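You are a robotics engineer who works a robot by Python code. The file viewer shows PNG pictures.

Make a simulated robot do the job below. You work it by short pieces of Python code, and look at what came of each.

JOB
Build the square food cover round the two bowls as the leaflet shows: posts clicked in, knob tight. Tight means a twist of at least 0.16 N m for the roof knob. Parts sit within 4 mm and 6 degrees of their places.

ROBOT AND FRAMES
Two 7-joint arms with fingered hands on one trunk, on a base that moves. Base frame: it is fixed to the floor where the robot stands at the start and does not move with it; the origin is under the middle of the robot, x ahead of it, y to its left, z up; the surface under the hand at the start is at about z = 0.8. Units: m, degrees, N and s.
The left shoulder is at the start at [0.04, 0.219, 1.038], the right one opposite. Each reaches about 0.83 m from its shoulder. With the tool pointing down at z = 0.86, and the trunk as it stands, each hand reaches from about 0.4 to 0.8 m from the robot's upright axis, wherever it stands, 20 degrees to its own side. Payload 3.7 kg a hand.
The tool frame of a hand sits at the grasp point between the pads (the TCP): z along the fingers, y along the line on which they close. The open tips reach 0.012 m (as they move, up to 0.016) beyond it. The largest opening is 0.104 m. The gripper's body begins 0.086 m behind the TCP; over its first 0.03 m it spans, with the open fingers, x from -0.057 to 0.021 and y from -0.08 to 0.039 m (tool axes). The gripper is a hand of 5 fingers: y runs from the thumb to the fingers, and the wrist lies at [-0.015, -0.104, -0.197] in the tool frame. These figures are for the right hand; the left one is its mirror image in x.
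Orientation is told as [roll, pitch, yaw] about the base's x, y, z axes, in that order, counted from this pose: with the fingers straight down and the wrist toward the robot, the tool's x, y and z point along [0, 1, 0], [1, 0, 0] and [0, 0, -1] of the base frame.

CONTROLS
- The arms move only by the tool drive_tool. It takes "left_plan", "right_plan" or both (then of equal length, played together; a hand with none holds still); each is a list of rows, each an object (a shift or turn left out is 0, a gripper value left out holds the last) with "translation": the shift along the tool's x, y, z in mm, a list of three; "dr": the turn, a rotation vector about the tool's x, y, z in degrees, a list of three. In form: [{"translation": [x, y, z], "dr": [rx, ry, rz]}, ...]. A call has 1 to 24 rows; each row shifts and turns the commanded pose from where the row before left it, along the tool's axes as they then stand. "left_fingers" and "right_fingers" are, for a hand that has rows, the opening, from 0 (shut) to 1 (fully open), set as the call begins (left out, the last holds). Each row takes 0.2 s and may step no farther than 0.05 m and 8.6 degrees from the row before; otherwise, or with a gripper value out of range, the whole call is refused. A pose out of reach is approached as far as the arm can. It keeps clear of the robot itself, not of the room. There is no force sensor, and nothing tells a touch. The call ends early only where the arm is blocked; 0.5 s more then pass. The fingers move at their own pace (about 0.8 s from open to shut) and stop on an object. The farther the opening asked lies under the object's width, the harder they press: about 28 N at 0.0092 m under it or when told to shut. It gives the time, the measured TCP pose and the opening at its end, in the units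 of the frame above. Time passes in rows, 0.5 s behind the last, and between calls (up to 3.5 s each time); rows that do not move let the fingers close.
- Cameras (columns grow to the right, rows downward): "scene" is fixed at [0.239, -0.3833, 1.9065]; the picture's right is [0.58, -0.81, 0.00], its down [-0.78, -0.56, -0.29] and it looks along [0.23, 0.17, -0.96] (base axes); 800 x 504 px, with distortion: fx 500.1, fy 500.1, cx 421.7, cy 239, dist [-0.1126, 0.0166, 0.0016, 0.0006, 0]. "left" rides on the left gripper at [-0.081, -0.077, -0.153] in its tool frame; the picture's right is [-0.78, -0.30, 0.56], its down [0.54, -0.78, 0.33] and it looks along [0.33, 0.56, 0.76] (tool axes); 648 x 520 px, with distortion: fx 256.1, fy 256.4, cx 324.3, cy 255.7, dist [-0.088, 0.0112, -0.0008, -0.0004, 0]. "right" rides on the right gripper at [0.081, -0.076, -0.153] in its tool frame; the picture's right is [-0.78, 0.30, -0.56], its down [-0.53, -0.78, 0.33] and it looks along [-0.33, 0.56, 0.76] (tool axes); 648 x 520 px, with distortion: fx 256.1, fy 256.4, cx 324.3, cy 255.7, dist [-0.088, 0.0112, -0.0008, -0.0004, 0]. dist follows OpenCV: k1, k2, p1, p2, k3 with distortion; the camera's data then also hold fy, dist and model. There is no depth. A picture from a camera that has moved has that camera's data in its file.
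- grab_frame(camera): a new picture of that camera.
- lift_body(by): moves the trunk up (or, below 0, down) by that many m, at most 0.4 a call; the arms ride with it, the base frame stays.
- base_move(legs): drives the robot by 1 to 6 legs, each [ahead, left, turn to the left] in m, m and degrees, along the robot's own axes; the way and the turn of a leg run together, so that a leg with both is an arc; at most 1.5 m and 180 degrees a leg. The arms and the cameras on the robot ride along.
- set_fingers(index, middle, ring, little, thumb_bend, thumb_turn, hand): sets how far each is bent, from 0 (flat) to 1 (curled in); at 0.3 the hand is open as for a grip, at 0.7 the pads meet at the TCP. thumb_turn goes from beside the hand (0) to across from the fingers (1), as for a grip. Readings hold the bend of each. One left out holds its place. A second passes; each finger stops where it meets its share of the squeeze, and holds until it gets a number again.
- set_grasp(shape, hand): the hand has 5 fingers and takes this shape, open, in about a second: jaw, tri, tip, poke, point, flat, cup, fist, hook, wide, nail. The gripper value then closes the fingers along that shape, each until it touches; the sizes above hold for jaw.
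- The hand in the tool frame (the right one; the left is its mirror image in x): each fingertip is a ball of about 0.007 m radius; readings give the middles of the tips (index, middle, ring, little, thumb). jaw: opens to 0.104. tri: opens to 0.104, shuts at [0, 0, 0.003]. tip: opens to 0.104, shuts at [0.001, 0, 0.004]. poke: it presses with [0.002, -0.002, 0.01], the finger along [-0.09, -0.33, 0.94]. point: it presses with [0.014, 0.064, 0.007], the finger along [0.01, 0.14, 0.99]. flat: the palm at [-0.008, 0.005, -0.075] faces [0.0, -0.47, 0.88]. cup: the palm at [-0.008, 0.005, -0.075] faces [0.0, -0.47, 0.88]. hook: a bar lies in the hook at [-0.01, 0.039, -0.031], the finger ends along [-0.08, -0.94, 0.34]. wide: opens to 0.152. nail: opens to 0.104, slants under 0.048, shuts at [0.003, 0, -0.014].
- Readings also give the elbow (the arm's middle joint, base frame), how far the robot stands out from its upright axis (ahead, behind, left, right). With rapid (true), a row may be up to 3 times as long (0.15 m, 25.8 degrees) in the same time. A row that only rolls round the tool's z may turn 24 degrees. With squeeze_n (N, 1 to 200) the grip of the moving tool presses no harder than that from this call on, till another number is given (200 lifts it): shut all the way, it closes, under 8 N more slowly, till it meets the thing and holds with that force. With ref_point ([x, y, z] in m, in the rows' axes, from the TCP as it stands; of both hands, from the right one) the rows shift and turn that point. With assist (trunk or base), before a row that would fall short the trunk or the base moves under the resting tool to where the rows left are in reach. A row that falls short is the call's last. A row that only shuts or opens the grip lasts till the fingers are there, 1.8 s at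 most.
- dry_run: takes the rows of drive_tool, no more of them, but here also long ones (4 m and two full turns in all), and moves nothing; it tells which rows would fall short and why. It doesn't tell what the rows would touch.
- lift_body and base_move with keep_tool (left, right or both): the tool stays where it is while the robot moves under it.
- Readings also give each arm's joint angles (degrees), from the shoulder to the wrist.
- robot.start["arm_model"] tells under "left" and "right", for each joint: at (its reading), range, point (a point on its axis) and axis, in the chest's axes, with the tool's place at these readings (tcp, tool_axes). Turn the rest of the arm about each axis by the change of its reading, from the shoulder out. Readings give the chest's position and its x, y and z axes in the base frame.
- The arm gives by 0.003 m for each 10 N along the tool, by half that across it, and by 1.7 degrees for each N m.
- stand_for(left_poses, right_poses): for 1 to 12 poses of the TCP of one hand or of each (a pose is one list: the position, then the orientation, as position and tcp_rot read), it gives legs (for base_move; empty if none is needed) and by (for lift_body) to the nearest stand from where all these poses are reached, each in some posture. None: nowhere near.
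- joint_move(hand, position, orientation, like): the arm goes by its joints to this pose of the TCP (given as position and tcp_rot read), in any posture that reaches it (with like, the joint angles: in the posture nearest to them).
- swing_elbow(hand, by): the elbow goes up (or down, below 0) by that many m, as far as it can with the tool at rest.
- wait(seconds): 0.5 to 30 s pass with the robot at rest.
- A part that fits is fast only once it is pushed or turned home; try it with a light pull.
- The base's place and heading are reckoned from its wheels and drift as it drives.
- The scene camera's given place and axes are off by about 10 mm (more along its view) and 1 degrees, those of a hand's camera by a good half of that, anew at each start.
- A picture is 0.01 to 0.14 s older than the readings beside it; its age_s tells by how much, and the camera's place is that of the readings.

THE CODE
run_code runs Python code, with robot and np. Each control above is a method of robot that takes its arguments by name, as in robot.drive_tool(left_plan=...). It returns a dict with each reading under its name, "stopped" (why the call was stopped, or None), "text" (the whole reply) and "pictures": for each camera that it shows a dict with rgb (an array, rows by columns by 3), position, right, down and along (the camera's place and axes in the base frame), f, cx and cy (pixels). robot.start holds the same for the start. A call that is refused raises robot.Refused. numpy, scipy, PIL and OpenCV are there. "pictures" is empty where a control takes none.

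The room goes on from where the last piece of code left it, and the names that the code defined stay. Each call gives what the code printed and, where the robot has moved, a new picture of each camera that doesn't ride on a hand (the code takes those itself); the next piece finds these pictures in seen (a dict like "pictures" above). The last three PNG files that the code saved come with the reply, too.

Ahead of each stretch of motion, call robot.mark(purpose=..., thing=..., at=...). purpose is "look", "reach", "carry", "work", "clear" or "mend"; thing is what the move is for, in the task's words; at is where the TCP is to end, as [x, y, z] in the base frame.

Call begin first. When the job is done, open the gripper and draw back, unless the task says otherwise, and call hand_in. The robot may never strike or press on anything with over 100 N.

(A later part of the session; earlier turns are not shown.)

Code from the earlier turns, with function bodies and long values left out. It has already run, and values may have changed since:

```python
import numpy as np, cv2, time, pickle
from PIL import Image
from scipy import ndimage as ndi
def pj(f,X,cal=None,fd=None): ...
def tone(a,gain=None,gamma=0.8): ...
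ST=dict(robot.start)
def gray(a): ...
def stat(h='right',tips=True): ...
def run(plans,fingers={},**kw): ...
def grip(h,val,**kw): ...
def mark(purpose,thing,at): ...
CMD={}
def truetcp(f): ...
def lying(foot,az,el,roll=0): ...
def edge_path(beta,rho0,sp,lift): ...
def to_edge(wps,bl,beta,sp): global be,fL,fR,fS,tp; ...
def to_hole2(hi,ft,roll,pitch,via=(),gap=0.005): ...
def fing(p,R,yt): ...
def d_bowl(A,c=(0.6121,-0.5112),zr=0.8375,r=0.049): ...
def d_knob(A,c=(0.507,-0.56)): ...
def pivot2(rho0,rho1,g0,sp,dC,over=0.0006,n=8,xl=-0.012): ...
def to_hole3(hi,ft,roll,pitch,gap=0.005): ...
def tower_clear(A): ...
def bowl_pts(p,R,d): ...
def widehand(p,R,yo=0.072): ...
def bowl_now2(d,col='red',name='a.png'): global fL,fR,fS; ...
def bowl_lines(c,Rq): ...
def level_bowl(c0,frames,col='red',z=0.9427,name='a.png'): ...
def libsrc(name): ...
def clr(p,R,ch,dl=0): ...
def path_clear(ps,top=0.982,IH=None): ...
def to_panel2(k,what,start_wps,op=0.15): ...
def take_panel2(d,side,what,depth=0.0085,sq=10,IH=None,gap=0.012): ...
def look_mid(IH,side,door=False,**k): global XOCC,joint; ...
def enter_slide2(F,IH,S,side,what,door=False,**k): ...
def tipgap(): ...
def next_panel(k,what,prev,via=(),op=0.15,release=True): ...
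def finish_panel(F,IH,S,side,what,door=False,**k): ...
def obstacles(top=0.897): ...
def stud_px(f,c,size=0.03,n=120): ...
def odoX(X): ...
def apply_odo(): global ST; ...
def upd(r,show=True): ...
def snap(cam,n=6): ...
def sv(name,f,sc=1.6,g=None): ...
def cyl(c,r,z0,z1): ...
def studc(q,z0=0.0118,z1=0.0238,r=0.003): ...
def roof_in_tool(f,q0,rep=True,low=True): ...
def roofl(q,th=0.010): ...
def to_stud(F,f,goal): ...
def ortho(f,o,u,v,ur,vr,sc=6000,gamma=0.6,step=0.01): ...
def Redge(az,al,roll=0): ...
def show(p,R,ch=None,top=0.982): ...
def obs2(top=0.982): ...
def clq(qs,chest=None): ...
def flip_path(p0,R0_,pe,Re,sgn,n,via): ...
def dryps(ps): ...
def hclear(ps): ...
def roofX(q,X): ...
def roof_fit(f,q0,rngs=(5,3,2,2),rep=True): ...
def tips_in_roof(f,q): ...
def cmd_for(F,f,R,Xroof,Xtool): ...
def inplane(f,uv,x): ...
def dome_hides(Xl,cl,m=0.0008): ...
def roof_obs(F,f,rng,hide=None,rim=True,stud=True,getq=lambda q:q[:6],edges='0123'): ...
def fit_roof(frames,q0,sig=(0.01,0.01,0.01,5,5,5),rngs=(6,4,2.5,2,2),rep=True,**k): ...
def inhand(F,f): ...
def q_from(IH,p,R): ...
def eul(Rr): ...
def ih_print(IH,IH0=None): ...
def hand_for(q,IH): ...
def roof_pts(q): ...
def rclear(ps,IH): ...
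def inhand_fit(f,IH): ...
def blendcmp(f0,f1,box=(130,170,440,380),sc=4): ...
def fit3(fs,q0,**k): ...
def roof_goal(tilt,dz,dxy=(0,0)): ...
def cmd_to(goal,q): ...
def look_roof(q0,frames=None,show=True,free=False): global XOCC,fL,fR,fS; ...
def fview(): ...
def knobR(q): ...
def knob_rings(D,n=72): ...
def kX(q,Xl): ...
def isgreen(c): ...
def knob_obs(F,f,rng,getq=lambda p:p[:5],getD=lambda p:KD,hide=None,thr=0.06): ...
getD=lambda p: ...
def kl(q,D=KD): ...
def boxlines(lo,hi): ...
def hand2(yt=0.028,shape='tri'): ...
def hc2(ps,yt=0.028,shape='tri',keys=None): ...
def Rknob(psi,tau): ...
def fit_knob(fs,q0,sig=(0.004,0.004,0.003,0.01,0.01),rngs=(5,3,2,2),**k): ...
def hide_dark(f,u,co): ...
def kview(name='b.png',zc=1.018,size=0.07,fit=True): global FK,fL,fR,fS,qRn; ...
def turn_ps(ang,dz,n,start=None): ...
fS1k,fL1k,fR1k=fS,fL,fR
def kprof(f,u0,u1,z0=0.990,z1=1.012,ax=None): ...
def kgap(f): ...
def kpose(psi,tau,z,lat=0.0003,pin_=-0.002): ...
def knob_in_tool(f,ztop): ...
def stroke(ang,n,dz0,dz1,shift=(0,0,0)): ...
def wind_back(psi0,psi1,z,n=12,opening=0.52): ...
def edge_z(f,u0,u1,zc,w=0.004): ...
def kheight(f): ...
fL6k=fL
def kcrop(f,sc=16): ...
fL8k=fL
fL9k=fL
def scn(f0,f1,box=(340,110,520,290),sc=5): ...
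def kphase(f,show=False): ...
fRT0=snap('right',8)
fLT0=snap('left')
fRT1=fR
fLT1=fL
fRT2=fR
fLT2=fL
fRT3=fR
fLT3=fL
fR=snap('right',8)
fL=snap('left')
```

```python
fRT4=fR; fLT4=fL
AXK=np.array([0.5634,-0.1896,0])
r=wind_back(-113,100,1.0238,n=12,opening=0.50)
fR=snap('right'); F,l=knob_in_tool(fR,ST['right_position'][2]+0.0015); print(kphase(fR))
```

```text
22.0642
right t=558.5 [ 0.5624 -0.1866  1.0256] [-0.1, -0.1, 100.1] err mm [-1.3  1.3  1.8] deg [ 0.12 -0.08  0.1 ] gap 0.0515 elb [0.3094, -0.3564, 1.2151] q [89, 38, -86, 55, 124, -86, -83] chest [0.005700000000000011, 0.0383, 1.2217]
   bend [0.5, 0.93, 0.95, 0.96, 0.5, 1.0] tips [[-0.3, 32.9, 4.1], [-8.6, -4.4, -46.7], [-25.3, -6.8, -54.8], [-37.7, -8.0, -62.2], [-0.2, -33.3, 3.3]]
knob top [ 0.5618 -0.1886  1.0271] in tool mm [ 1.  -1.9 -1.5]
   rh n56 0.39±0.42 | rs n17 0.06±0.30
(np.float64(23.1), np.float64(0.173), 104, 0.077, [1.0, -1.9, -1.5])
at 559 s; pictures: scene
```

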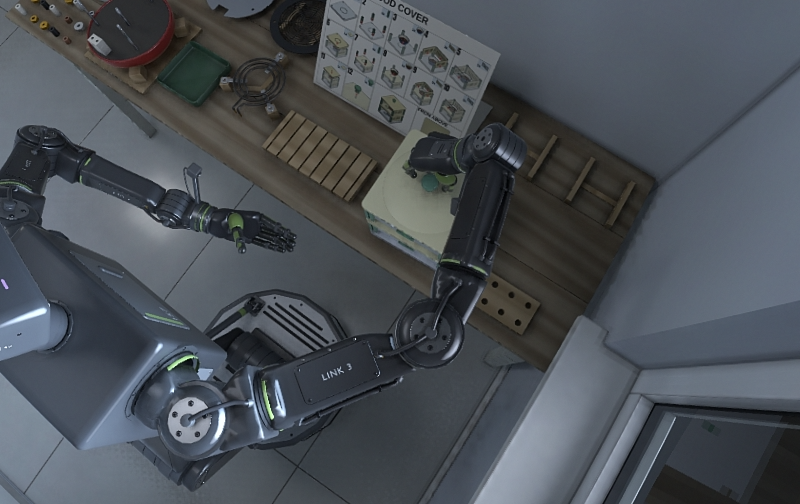

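```python
pc_,Rc_=CMD['right']; AXK=np.array([0.5630,-0.1897,0])
mark('work','knob',kpose(0,0,1.022)[0])
r=run({'right':[(pc_+[-0.0004,0.0,-0.0002],Rc_)]},{'right':0.0},squeeze_n=12) 
stat('right')
if ST['right_finger_gap']>0.033: grip('right',0.0,squeeze_n=12); stat('right')
fRU0=snap('right',8); fLU0=snap('left'); print(kphase(fRU0))
r=stroke(-45,6,-0.0014,-0.0001)
fR=snap('right',8); fL=snap('left'); print(kphase(fR))
Image.fromarray(np.hstack([blendcmp(fRU0,fR,box=(240,240,400,380),sc=6),blendcmp(fLU0,fL,box=(290,10,530,220),sc=4)])).save('a.png')
Image.fromarray(np.hstack([kcrop(f) for f in (fLU0,fL)])).save('b.png')
```

```text
right t=560.2 [ 0.5623 -0.1869  1.0251] [-0.1, 0.0, 100.0] err mm [-1.   1.   1.5] deg [ 0.02 -0.1   0.  ] gap 0.0289 elb [0.3089, -0.3573, 1.2182] q [89, 38, -86, 55, 124, -86, -83] chest [0.0058, 0.0382, 1.2217]
   bend [0.61, 0.96, 0.98, 0.99, 0.58, 1.0] tips [[-0.4, 19.0, 3.7], [-7.8, -3.6, -52.0], [-24.4, -7.0, -59.9], [-35.6, -7.5, -66.3], [0.1, -23.1, 3.2]]
(np.float64(22.9), np.float64(0.18), 75, 0.11, [0.3, -1.3, -1.5])
right t=562.1 [ 0.5614 -0.1866  1.0252] [0.0, -0.3, 55.1] err mm [-3.1  2.1  3.1] deg [ 0.25 -0.17  0.1 ] gap 0.0276 elb [0.2528, -0.4172, 1.2355] q [94, 52, -95, 84, 110, -54, -29] chest [0.00520000000000001, 0.0383, 1.2219]
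   bend [0.6, 1.0, 1.0, 1.0, 0.58, 1.0] tips [[-0.4, 19.0, 3.7], [-7.7, -2.3, -59.2], [-25.0, -4.9, -64.8], [-36.8, -6.0, -71.1], [0.1, -23.1, 3.2]]
(np.float64(20.9), np.float64(0.293), 63, 0.059, [-2.5, -2.2, -1.5])
at 562 s; pictures: scene, a.png, b.png
```

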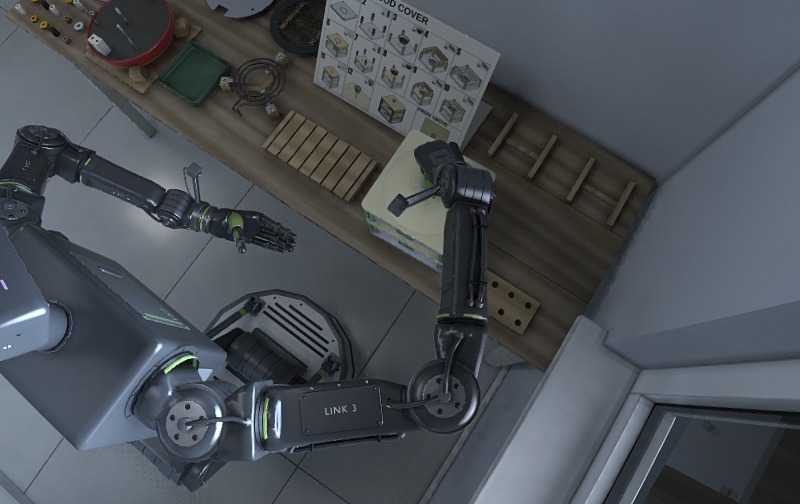

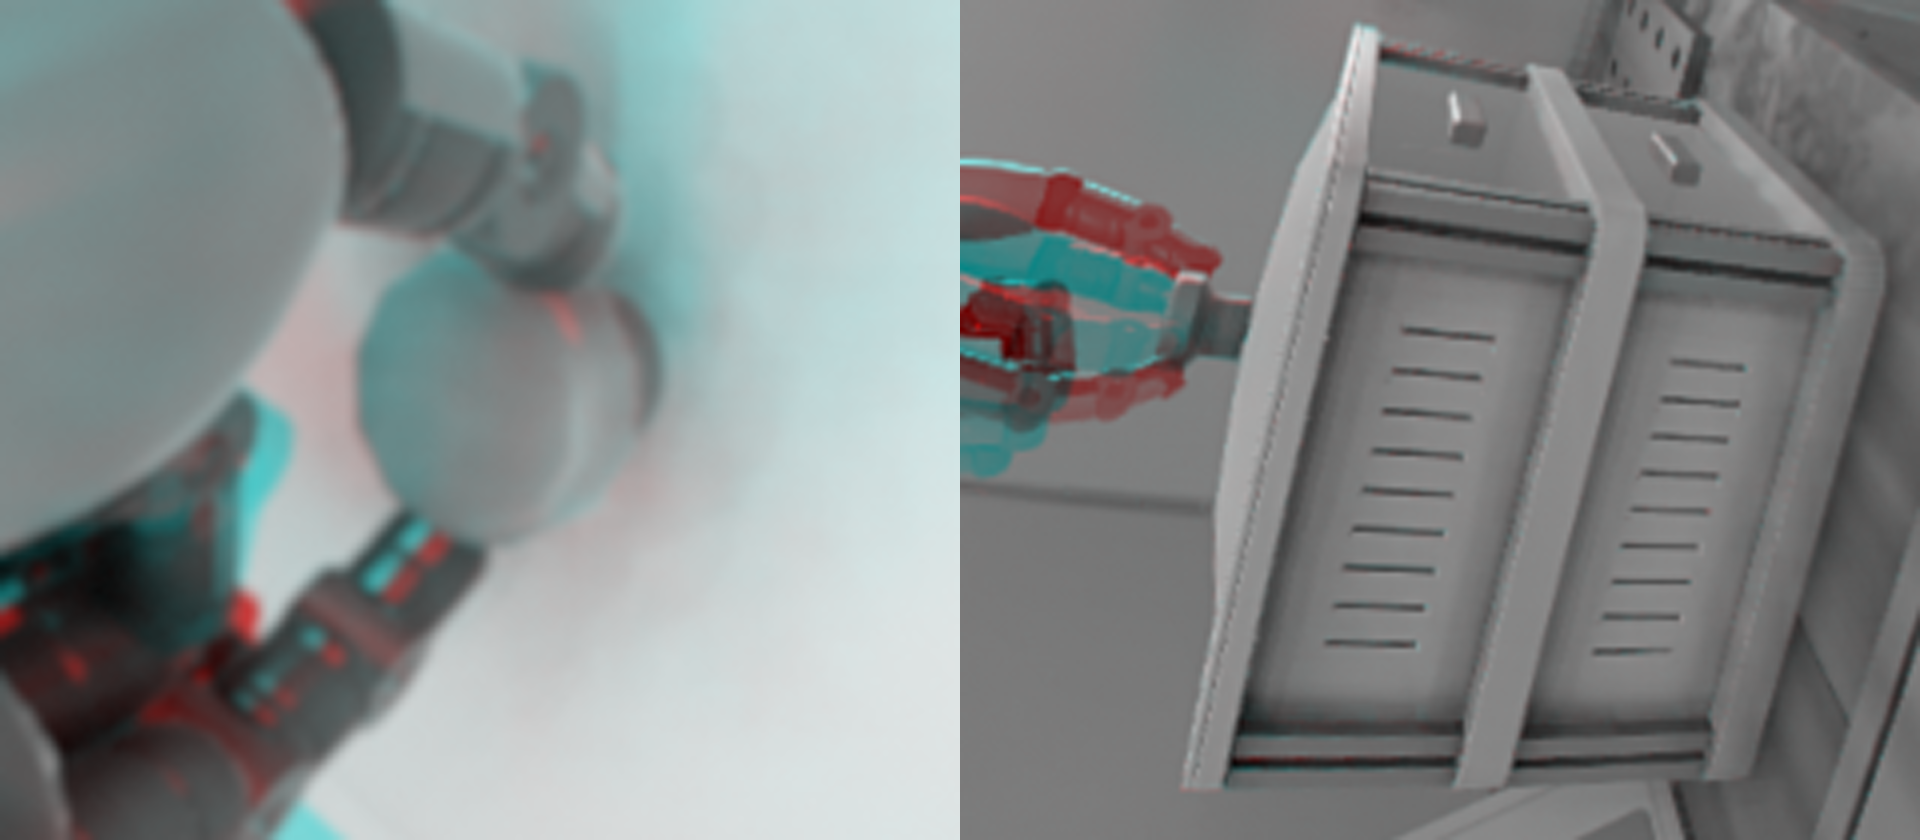

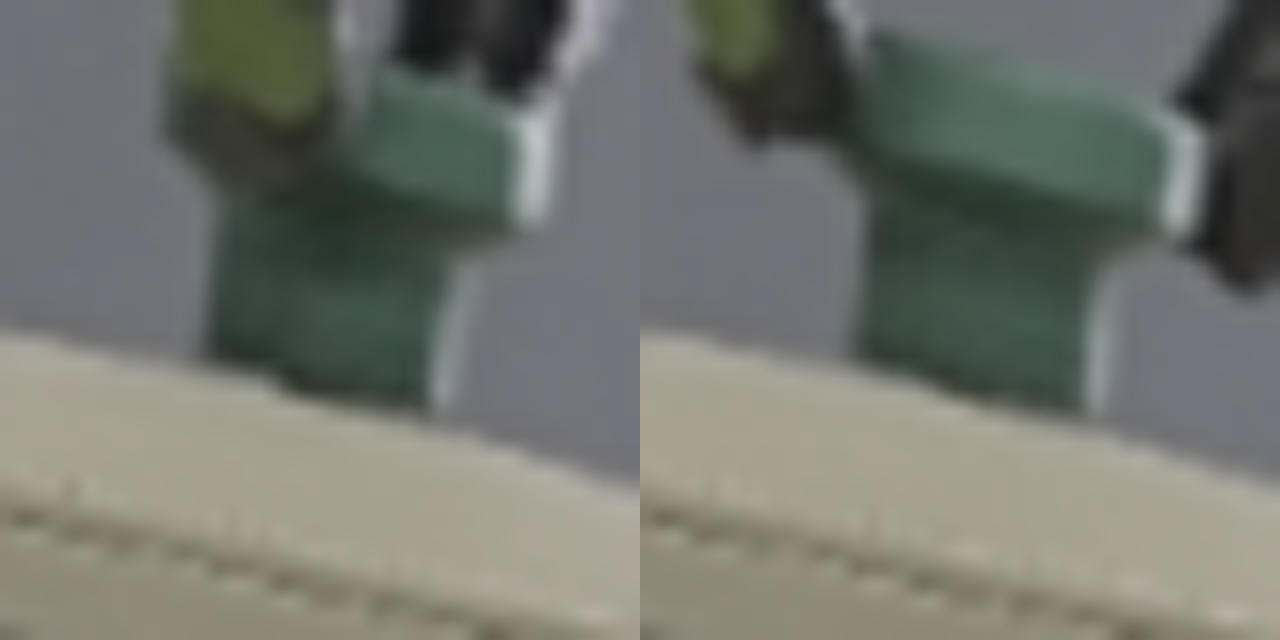

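```python
fRU1=fR; fLU1=fL
r=stroke(-40,6,0.0,0.0,shift=(-0.0003,0.0002,0))
fR=snap('right',8); fL=snap('left'); print(kphase(fR))
Image.fromarray(np.hstack([blendcmp(fRU1,fR,box=(240,240,400,380),sc=6),blendcmp(fLU0,fL,box=(290,10,530,220),sc=4)])).save('a.png')
Image.fromarray(np.hstack([kcrop(f) for f in (fLU1,fL)])).save('b.png')
```

```text
right t=563.6 [ 0.5636 -0.1872  1.0246] [0.0, -0.3, 15.1] err mm [-0.9  2.5  2.5] deg [ 0.08 -0.29  0.1 ] gap 0.0276 elb [0.2442, -0.4228, 1.2633] q [102, 53, -107, 100, 73, -51, 40] chest [0.00520000000000001, 0.0382, 1.2231]
   bend [0.6, 1.0, 1.0, 1.0, 0.58, 1.0] tips [[-0.4, 19.0, 3.7], [-7.7, -2.3, -59.2], [-25.0, -4.9, -64.8], [-36.8, -6.0, -71.1], [0.1, -23.1, 3.2]]
(np.float64(18.0), np.float64(0.267), 60, 0.058, [-1.2, -1.0, -1.5])
at 564 s; pictures: scene, a.png, b.png
```

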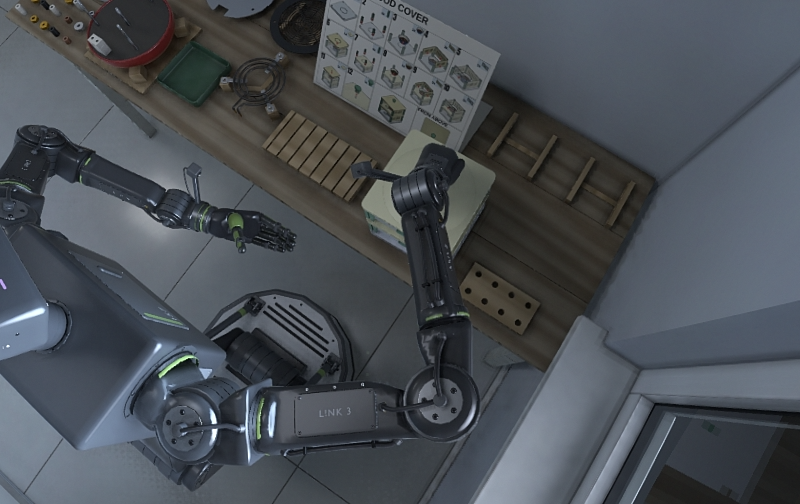

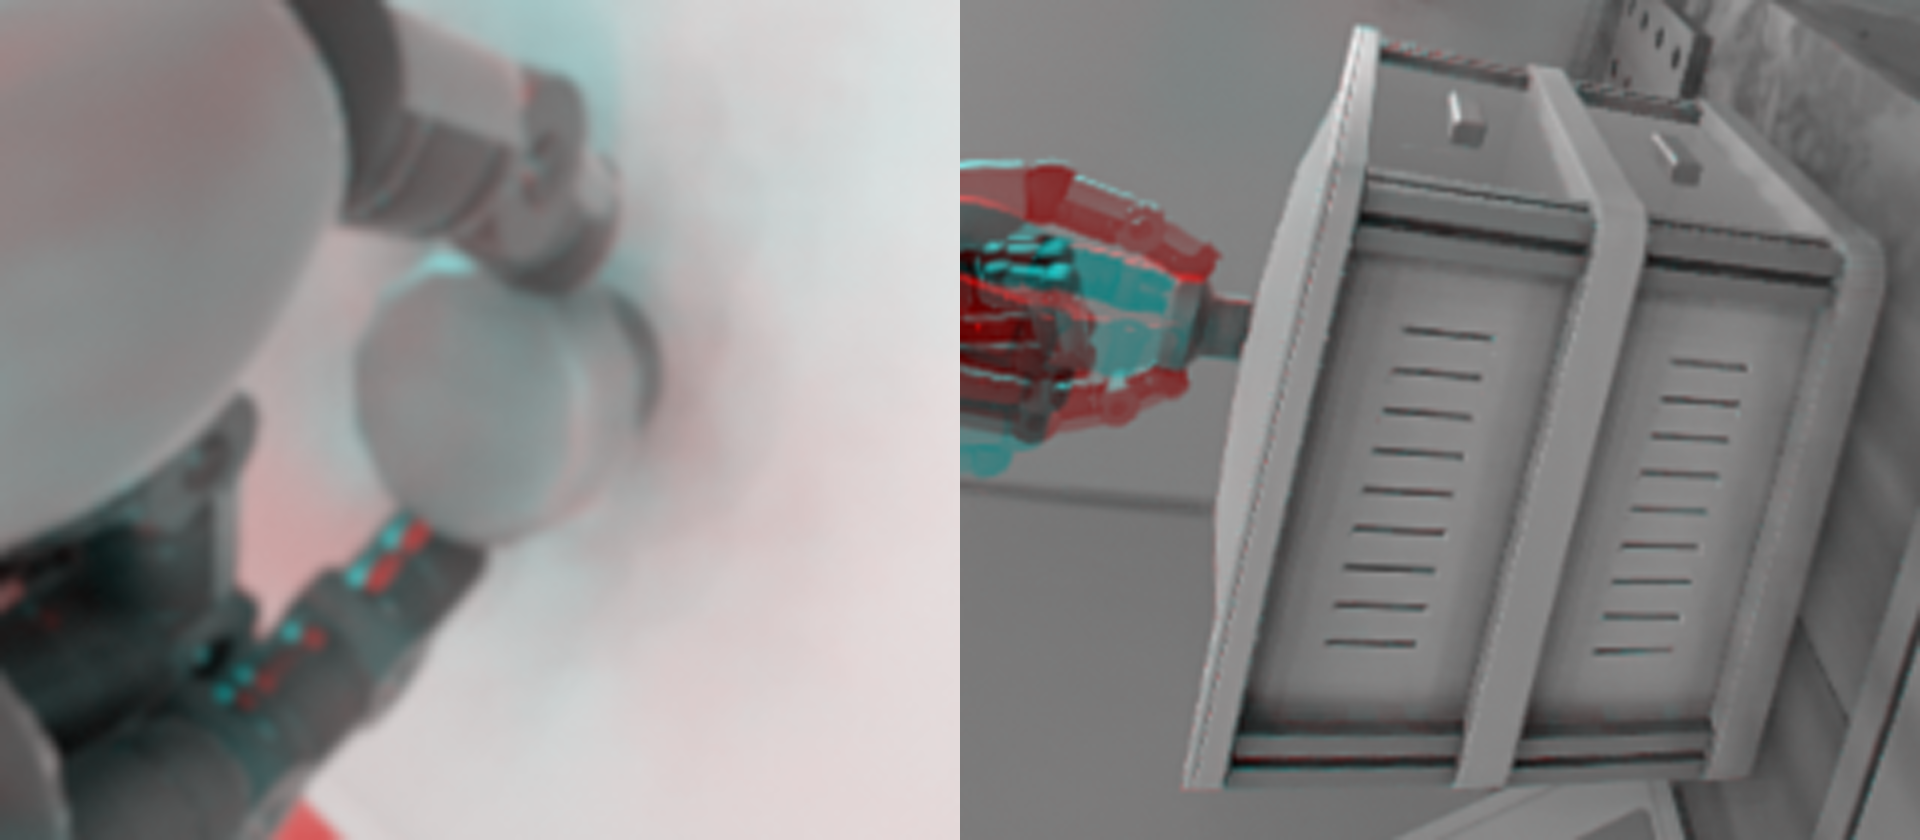

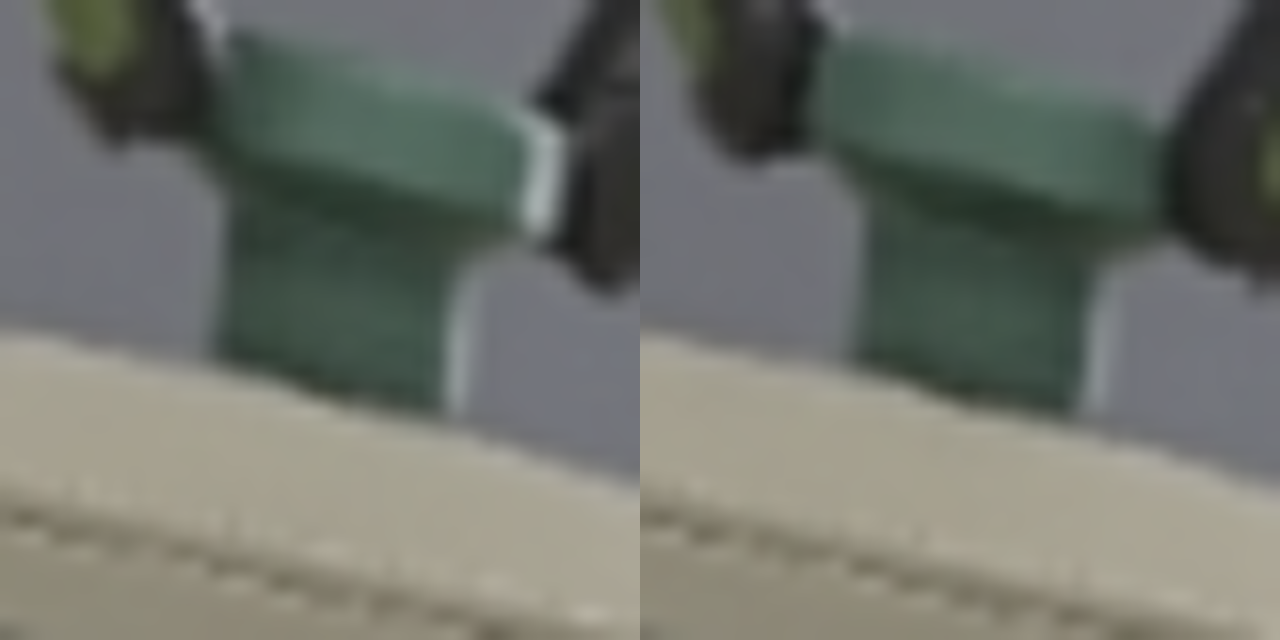

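```python
fRU2=fR; fLU2=fL
r=stroke(-40,6,0.0,0.0)
fR=snap('right',8); fL=snap('left'); print(kphase(fR))
Image.fromarray(np.hstack([blendcmp(fRU2,fR,box=(240,240,400,380),sc=6),blendcmp(fLU0,fL,box=(290,10,530,220),sc=4)])).save('a.png')
Image.fromarray(np.hstack([kcrop(f) for f in (fLU2,fL)])).save('b.png')
```

```text
right t=565.1 [ 0.5618 -0.1897  1.0253] [0.0, -0.3, -24.7] err mm [-2.4  0.9  3.2] deg [-0.13 -0.27  0.3 ] gap 0.0277 elb [0.2803, -0.3881, 1.2714] q [103, 44, -107, 102, 59, -76, 89] chest [0.006000000000000005, 0.0393, 1.225]
   bend [0.6, 1.0, 1.0, 1.0, 0.58, 1.0] tips [[-0.4, 19.0, 3.7], [-7.7, -2.3, -59.2], [-25.0, -4.9, -64.8], [-36.8, -6.0, -71.1], [-0.4, -21.1, 2.7]]
(np.float64(29.0), np.float64(0.146), 66, 0.124, [0.7, -1.9, -1.5])
at 565 s; pictures: scene, a.png, b.png
```

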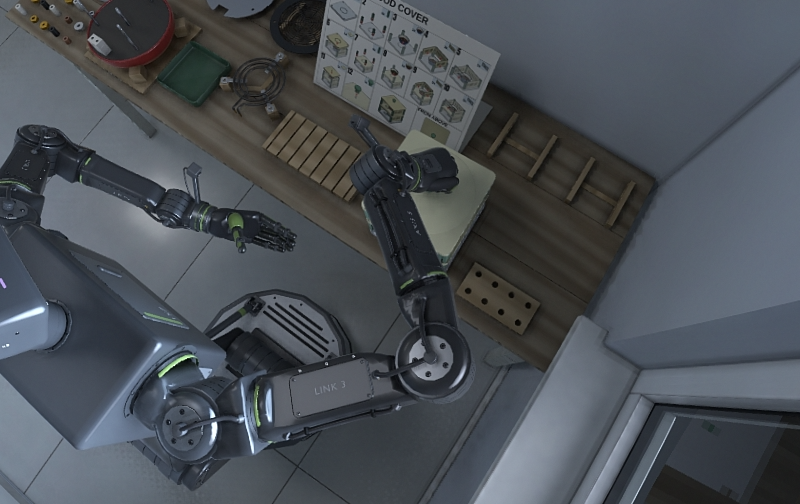

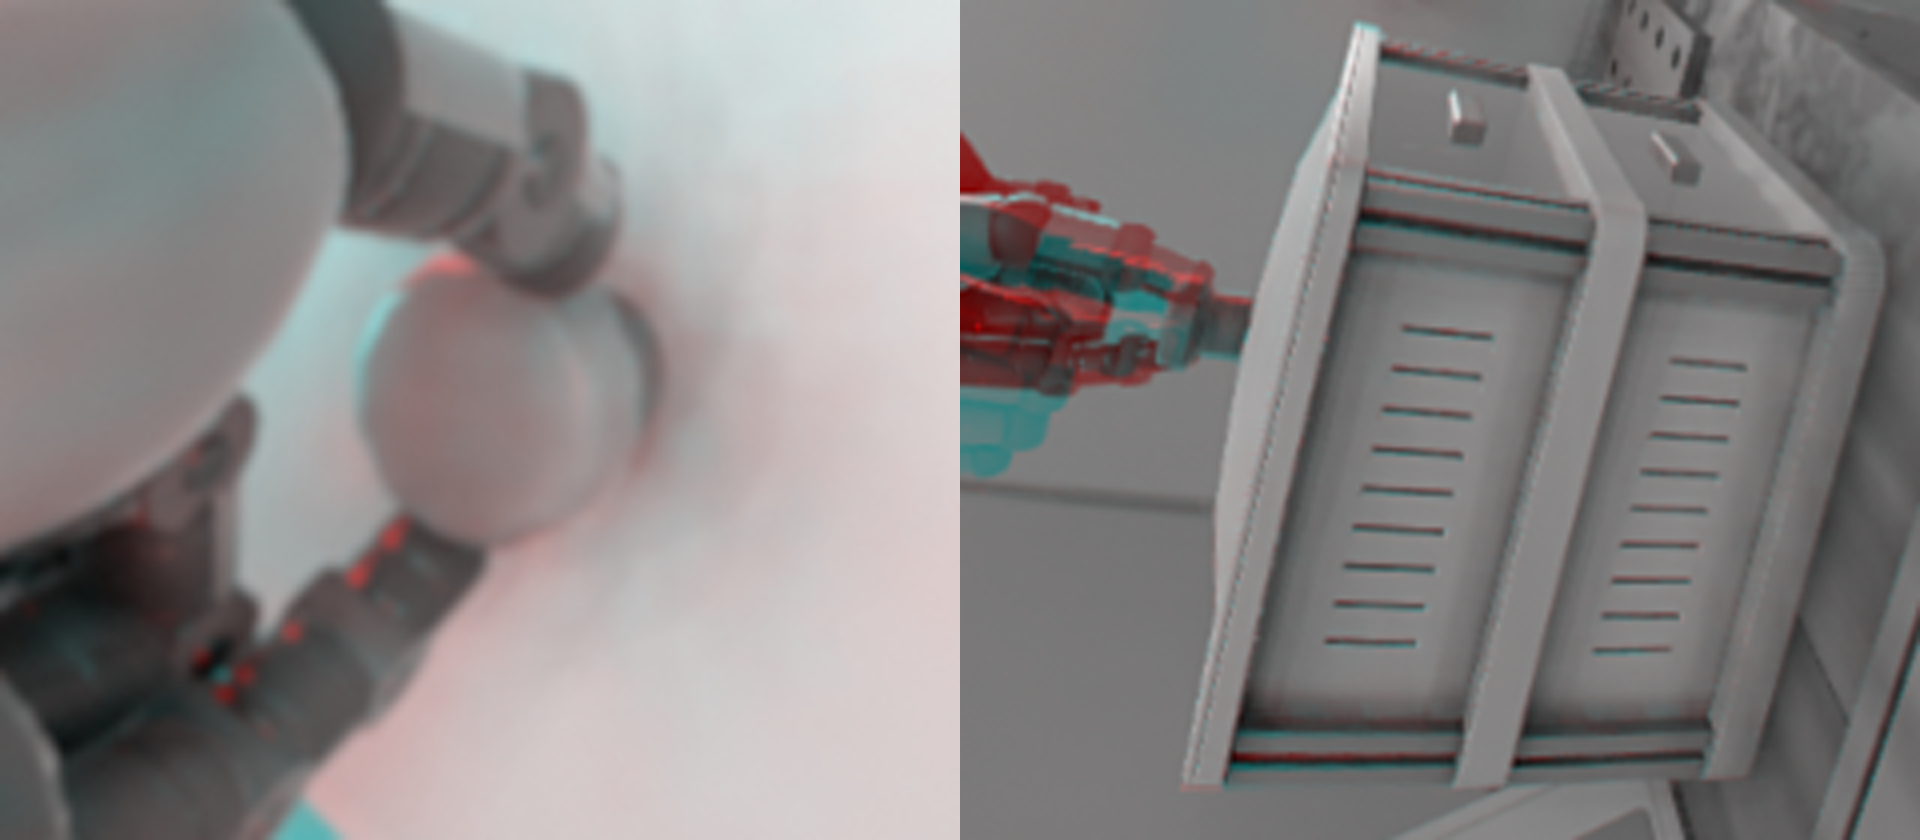

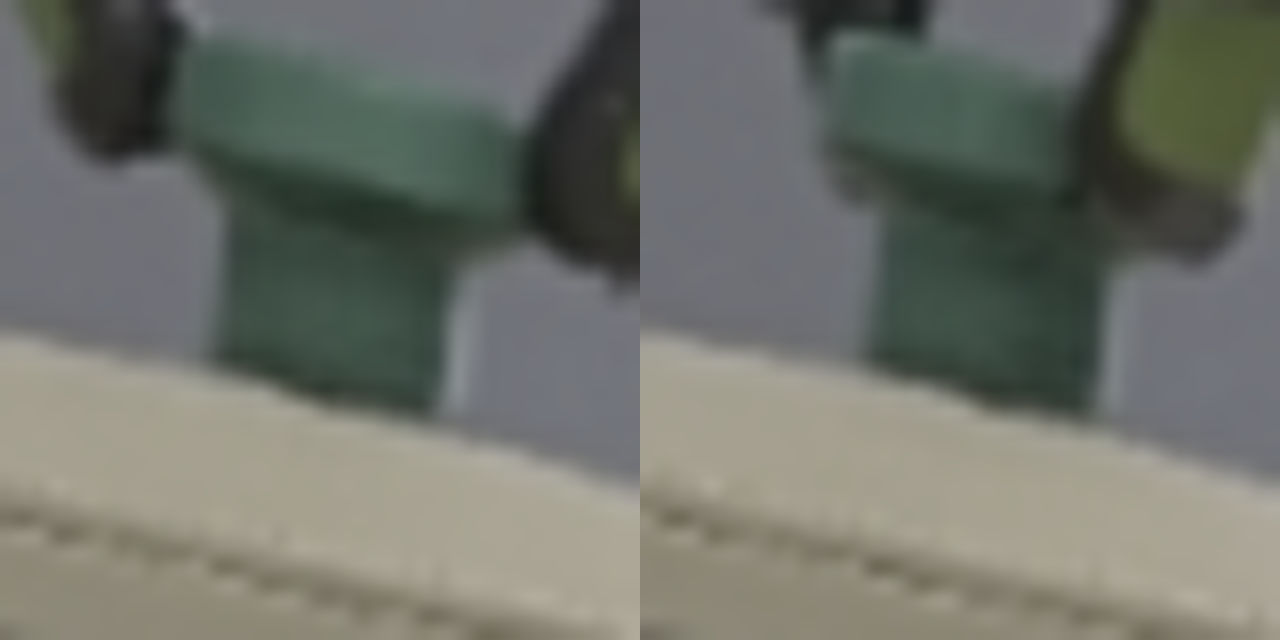

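```python
fRU3=fR; fLU3=fL
def kunwrap(f,c=None,t0=80,t1=300):
    tp,tR=f['tp'],f['tR']; tp,tR=truetcp(f)
    c=tp+tR@np.array([0,-0.0016,-0.0007]); th=np.radians(np.arange(t0,t1,0.25)); rr=np.arange(0.0195,0.0135,-0.00004)
    D=np.cos(th)[:,None]*tR[:,0]+np.sin(th)[:,None]*tR[:,1]
    uv=pj(f,(c+D[None]*rr[:,None,None]).reshape(-1,3)).reshape(len(rr),len(th),2).astype(np.float32)
    a=tone(cv2.remap(f['img'],uv[...,0],uv[...,1],cv2.INTER_CUBIC),None,0.8).copy()
    for t in range(t0+10,t1,30): x=int((t-t0)*4); cv2.line(a,(x,0),(x,15),(255,0,0),1); cv2.putText(a,str(t),(x+2,12),0,0.4,(255,0,0))
    return a
A_=np.vstack([kunwrap(f) for f in (fRU0,fRU1,fRU2,fRU3)]); B_=np.vstack([kunwrap(f) for f in (fRT0,fRT1,fRT2,fRT3)])
Image.fromarray(np.hstack([A_,B_])).save('a.png')
def rcrop(f,sc=8): return cv2.resize(tone(f['img'],None,0.8)[275:350,280:355],None,fx=sc,fy=sc,interpolation=cv2.INTER_CUBIC)[::-1,::-1]
Image.fromarray(np.hstack([rcrop(f) for f in (fRU2,fRU3,fRT2)])).save('b.png')
```

```text
at 565 s; pictures: a.png, b.png
```

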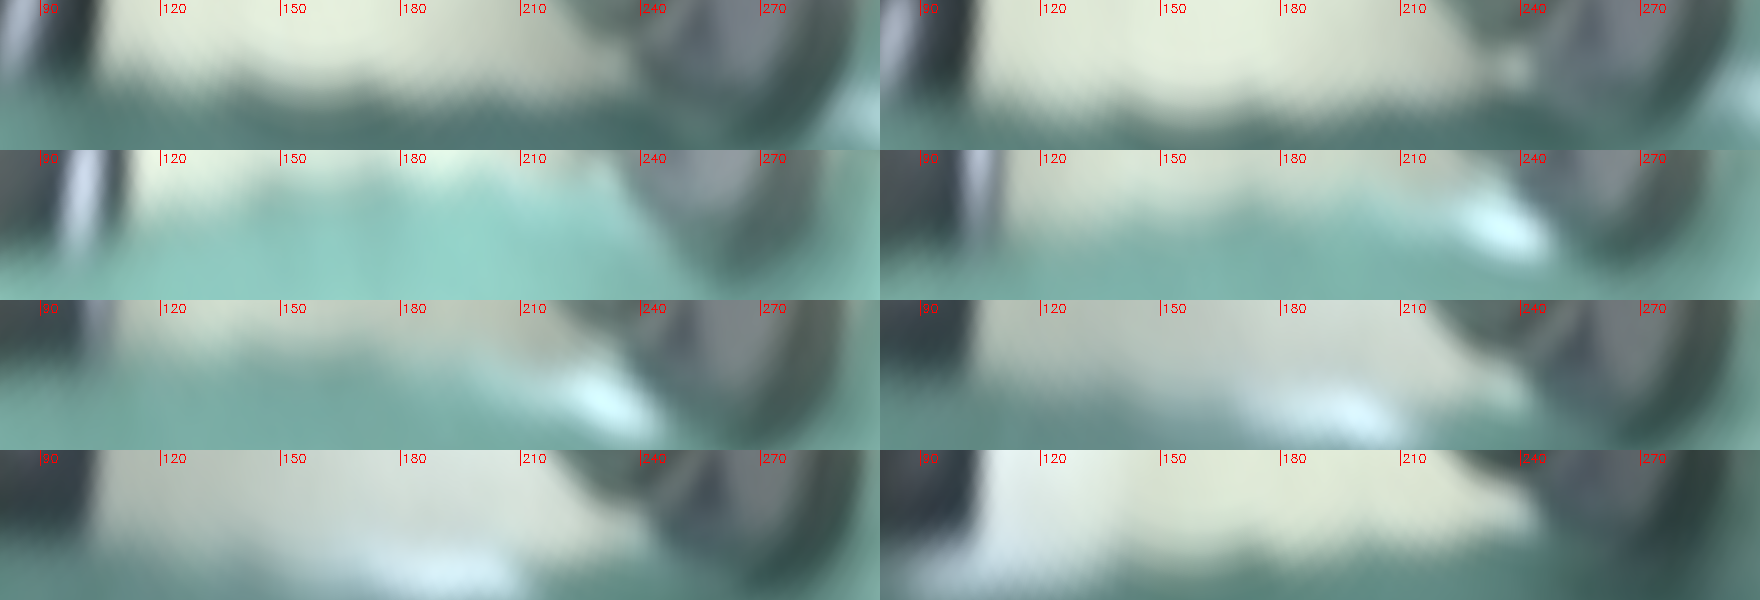

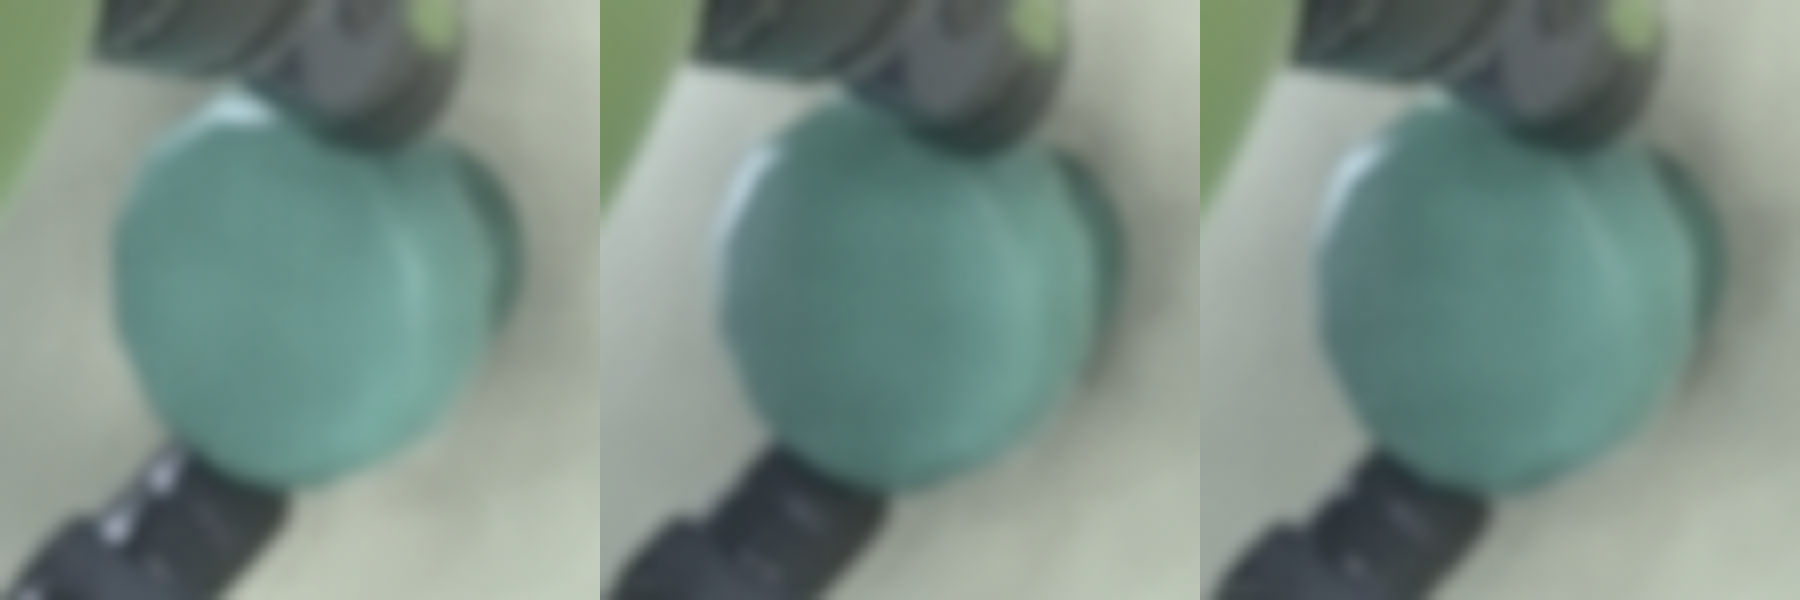

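```python
r=stroke(-40,6,0.0,0.0)
fR=snap('right',8); fL=snap('left'); print(kphase(fR))
Image.fromarray(np.hstack([blendcmp(fRT3,fR,box=(240,240,400,380),sc=6),blendcmp(fLT3,fL,box=(290,10,530,220),sc=4)])).save('a.png')
Image.fromarray(np.hstack([rcrop(f) for f in (fRU3,fR,fRT3)])).save('b.png')
Image.fromarray(np.hstack([kcrop(f) for f in (fLT3,fL)])).save('c.png')
```

```text
right t=566.7 [ 0.5619 -0.1904  1.0251] [0.4, -0.3, -65.0] err mm [-1.4  0.8  3. ] deg [-0.1  -0.49  0.  ] gap 0.0277 elb [0.3212, -0.332, 1.2721] q [101, 31, -107, 89, 68, -99, 121] chest [0.005299999999999999, 0.0386, 1.223]
   bend [0.6, 1.0, 1.0, 1.0, 0.58, 1.0] tips [[-0.4, 19.0, 3.7], [-7.7, -2.3, -59.2], [-25.0, -4.9, -64.8], [-36.8, -6.0, -71.1], [0.9, -22.4, 3.4]]
(np.float64(22.9), np.float64(0.145), 66, 0.083, [0.3, -2.8, -1.5])
at 567 s; pictures: scene, a.png, b.png, c.png
```

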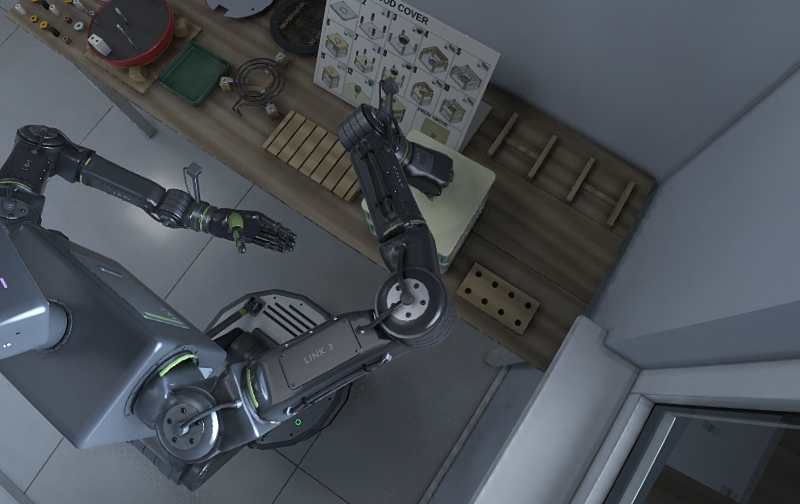

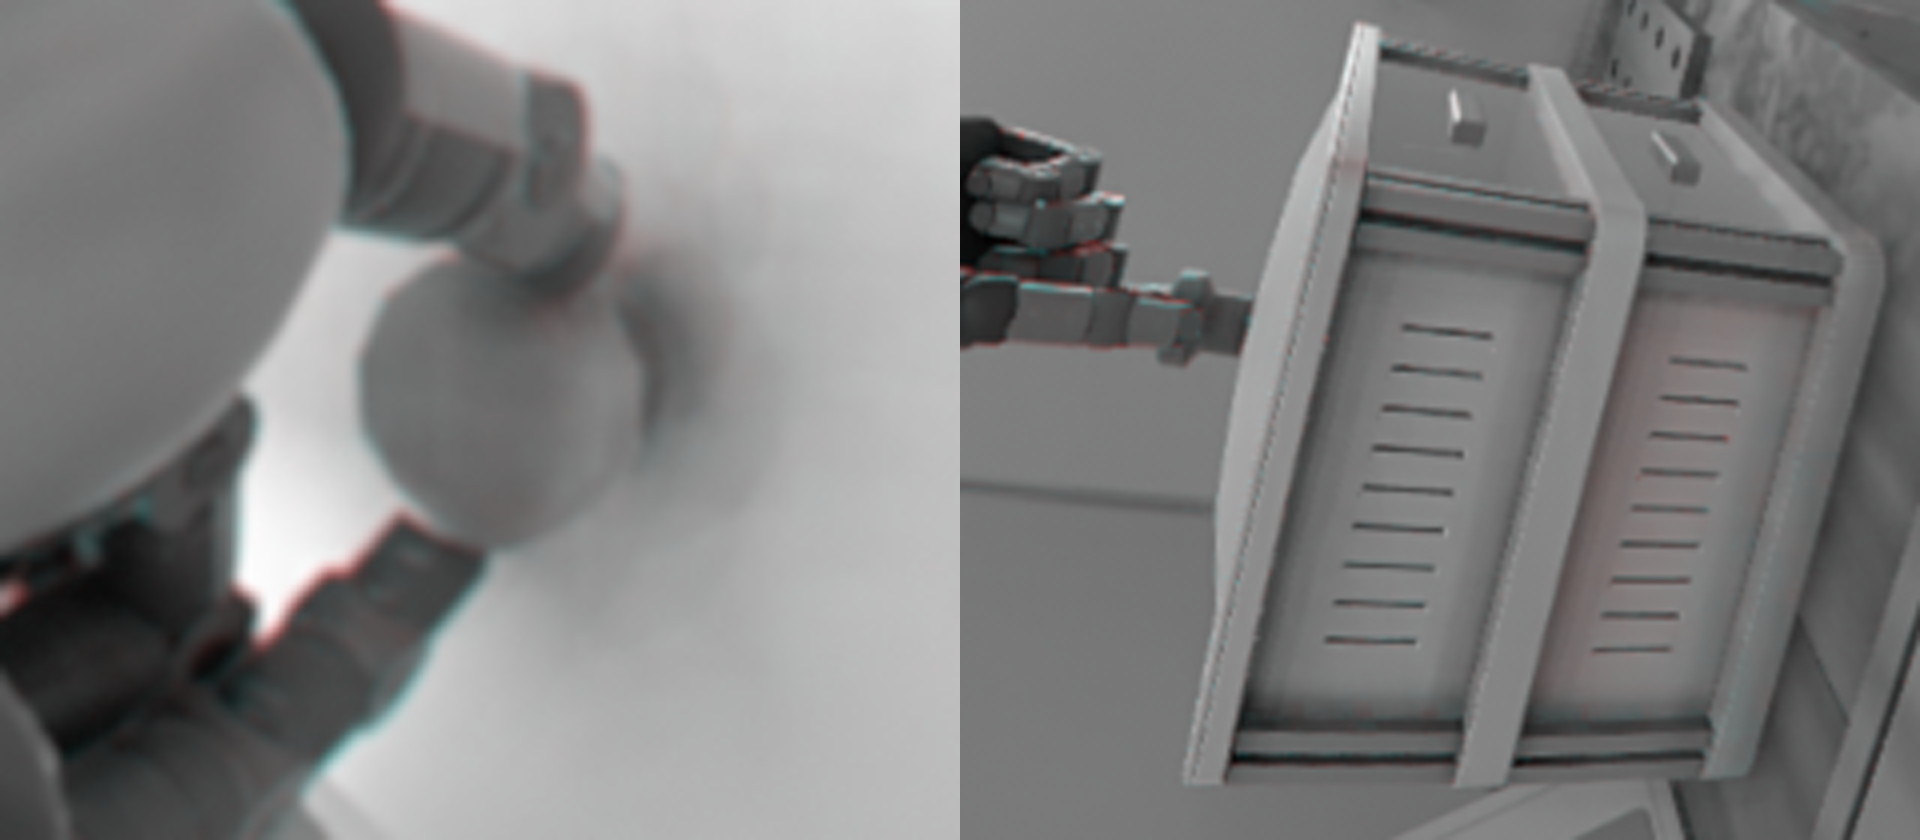

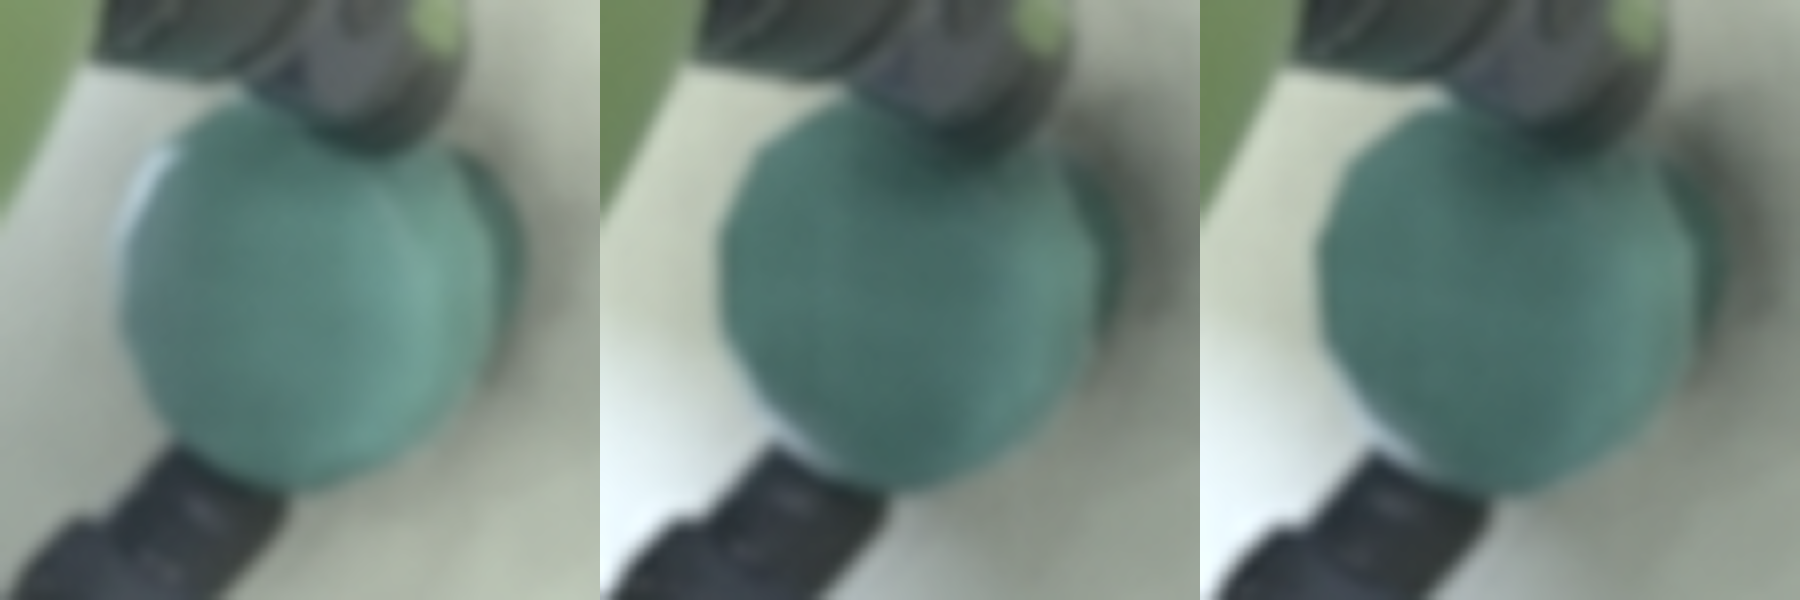

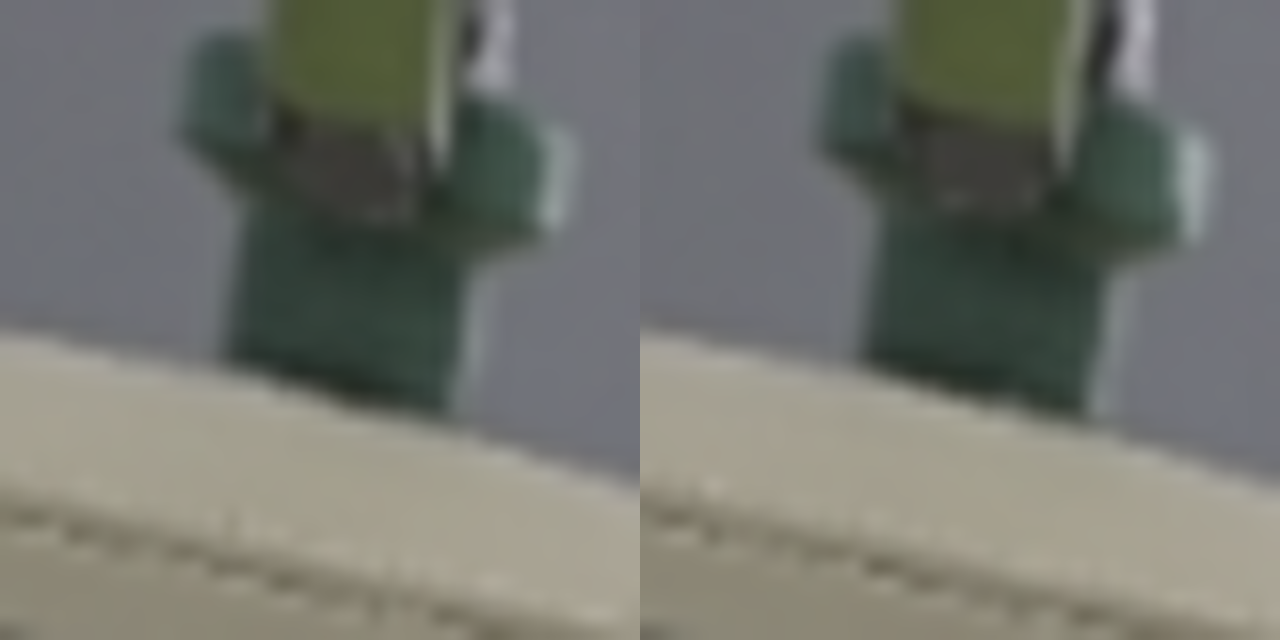

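```python
fRU4=fR; fLU4=fL
def reg_shift(f0,f1,mask,it=8):
    a=gray((f0['img']/255.)**2.2); b=gray((f1['img']/255.)**2.2); a=ndi.gaussian_filter(a,0.6); b=ndi.gaussian_filter(b,0.6)
    yy,xx=np.nonzero(mask); d=np.zeros(2); gy,gx=np.gradient(b)
    for _ in range(it):
        c=[yy+d[1],xx+d[0]]; B_=ndi.map_coordinates(b,c,order=3); A=np.c_[-ndi.map_coordinates(gx,c,order=3),-ndi.map_coordinates(gy,c,order=3),a[yy,xx],np.ones(len(yy))]
        s=np.linalg.lstsq(A,B_,rcond=None)[0]; d+=s[:2]
    return d
def zone(f,u0,u1,z0,z1):
    d=AXK-np.r_[f['pn'][:2],0]; d/=np.linalg.norm(d); u=np.array([d[1],-d[0],0])
    P=np.array([AXK+a*u+[0,0,z] for a,z in((u0,z0),(u1,z0),(u1,z1),(u0,z1))]); m=np.zeros(f['img'].shape[:2],np.uint8); cv2.fillPoly(m,[np.round(pj(f,P)).astype(np.int32)],1); return m>0
def zedges(f):
    """dome edge beside the knob, underside of the head (both sides), in mm"""
    zd=np.mean([edge_z(f,s*0.022-0.007,s*0.022+0.007,0.9972,0.005) for s in(-1,1)])
    return zd
def strip(f,u0,u1,z0=0.99,z1=1.034):
    zs,C=kprof(f,u0,u1,z0,z1); return zs,C
seq=[(72,40,fL1k),(608,-116,fL6k),(776,-56,fL8k),(836,-116,fL9k),(916,20,fLT1),(956,-20,fLT2),(1001,-65,fLT3),(1049,-113,fLT4),(1094,55,fLU1),(1134,15,fLU2),(1174,-25,fLU3),(1214,-65,fLU4)]
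ims=[]
for tot,psi,f in seq:
    g={k:v for k,v in f.items() if k!='fd'}
    zd=zedges(g); d=AXK-np.r_[g['pn'][:2],0]; d/=np.linalg.norm(d); u=np.array([d[1],-d[0],0])
    zt=edge_z(g,-0.004,0.006,zd+0.0305); zt=edge_z(g,-0.004,0.006,zt)
    print(tot,psi,'dome',round(zd,5),'top-dome',round((zt-zd)*1000,2))
    ims.append(ortho(g,AXK+[0,0,zd],u,np.array([0,0,-1.0]),(-0.0215,0.0215),(-0.037,0.006),sc=7400,gamma=0.8,step=0.01)[:318,:318])
Image.fromarray(np.vstack([np.hstack(ims[:6]),np.hstack(ims[6:])])).save('a.png')
```

```text
72 40 dome 0.99782 top-dome 32.86
608 -116 dome 0.99698 top-dome 30.2
776 -56 dome 0.99657 top-dome 26.31
836 -116 dome 0.99677 top-dome 30.29
916 20 dome 0.99912 top-dome 29.45
956 -20 dome 0.99907 top-dome 29.69
1001 -65 dome 0.9991 top-dome 25.88
1049 -113 dome 0.9994 top-dome 29.37
1094 55 dome 0.99915 top-dome 28.87
1134 15 dome 0.99904 top-dome 28.86
1174 -25 dome 0.99912 top-dome 29.32
1214 -65 dome 0.99936 top-dome 25.36
at 567 s; pictures: a.png
```

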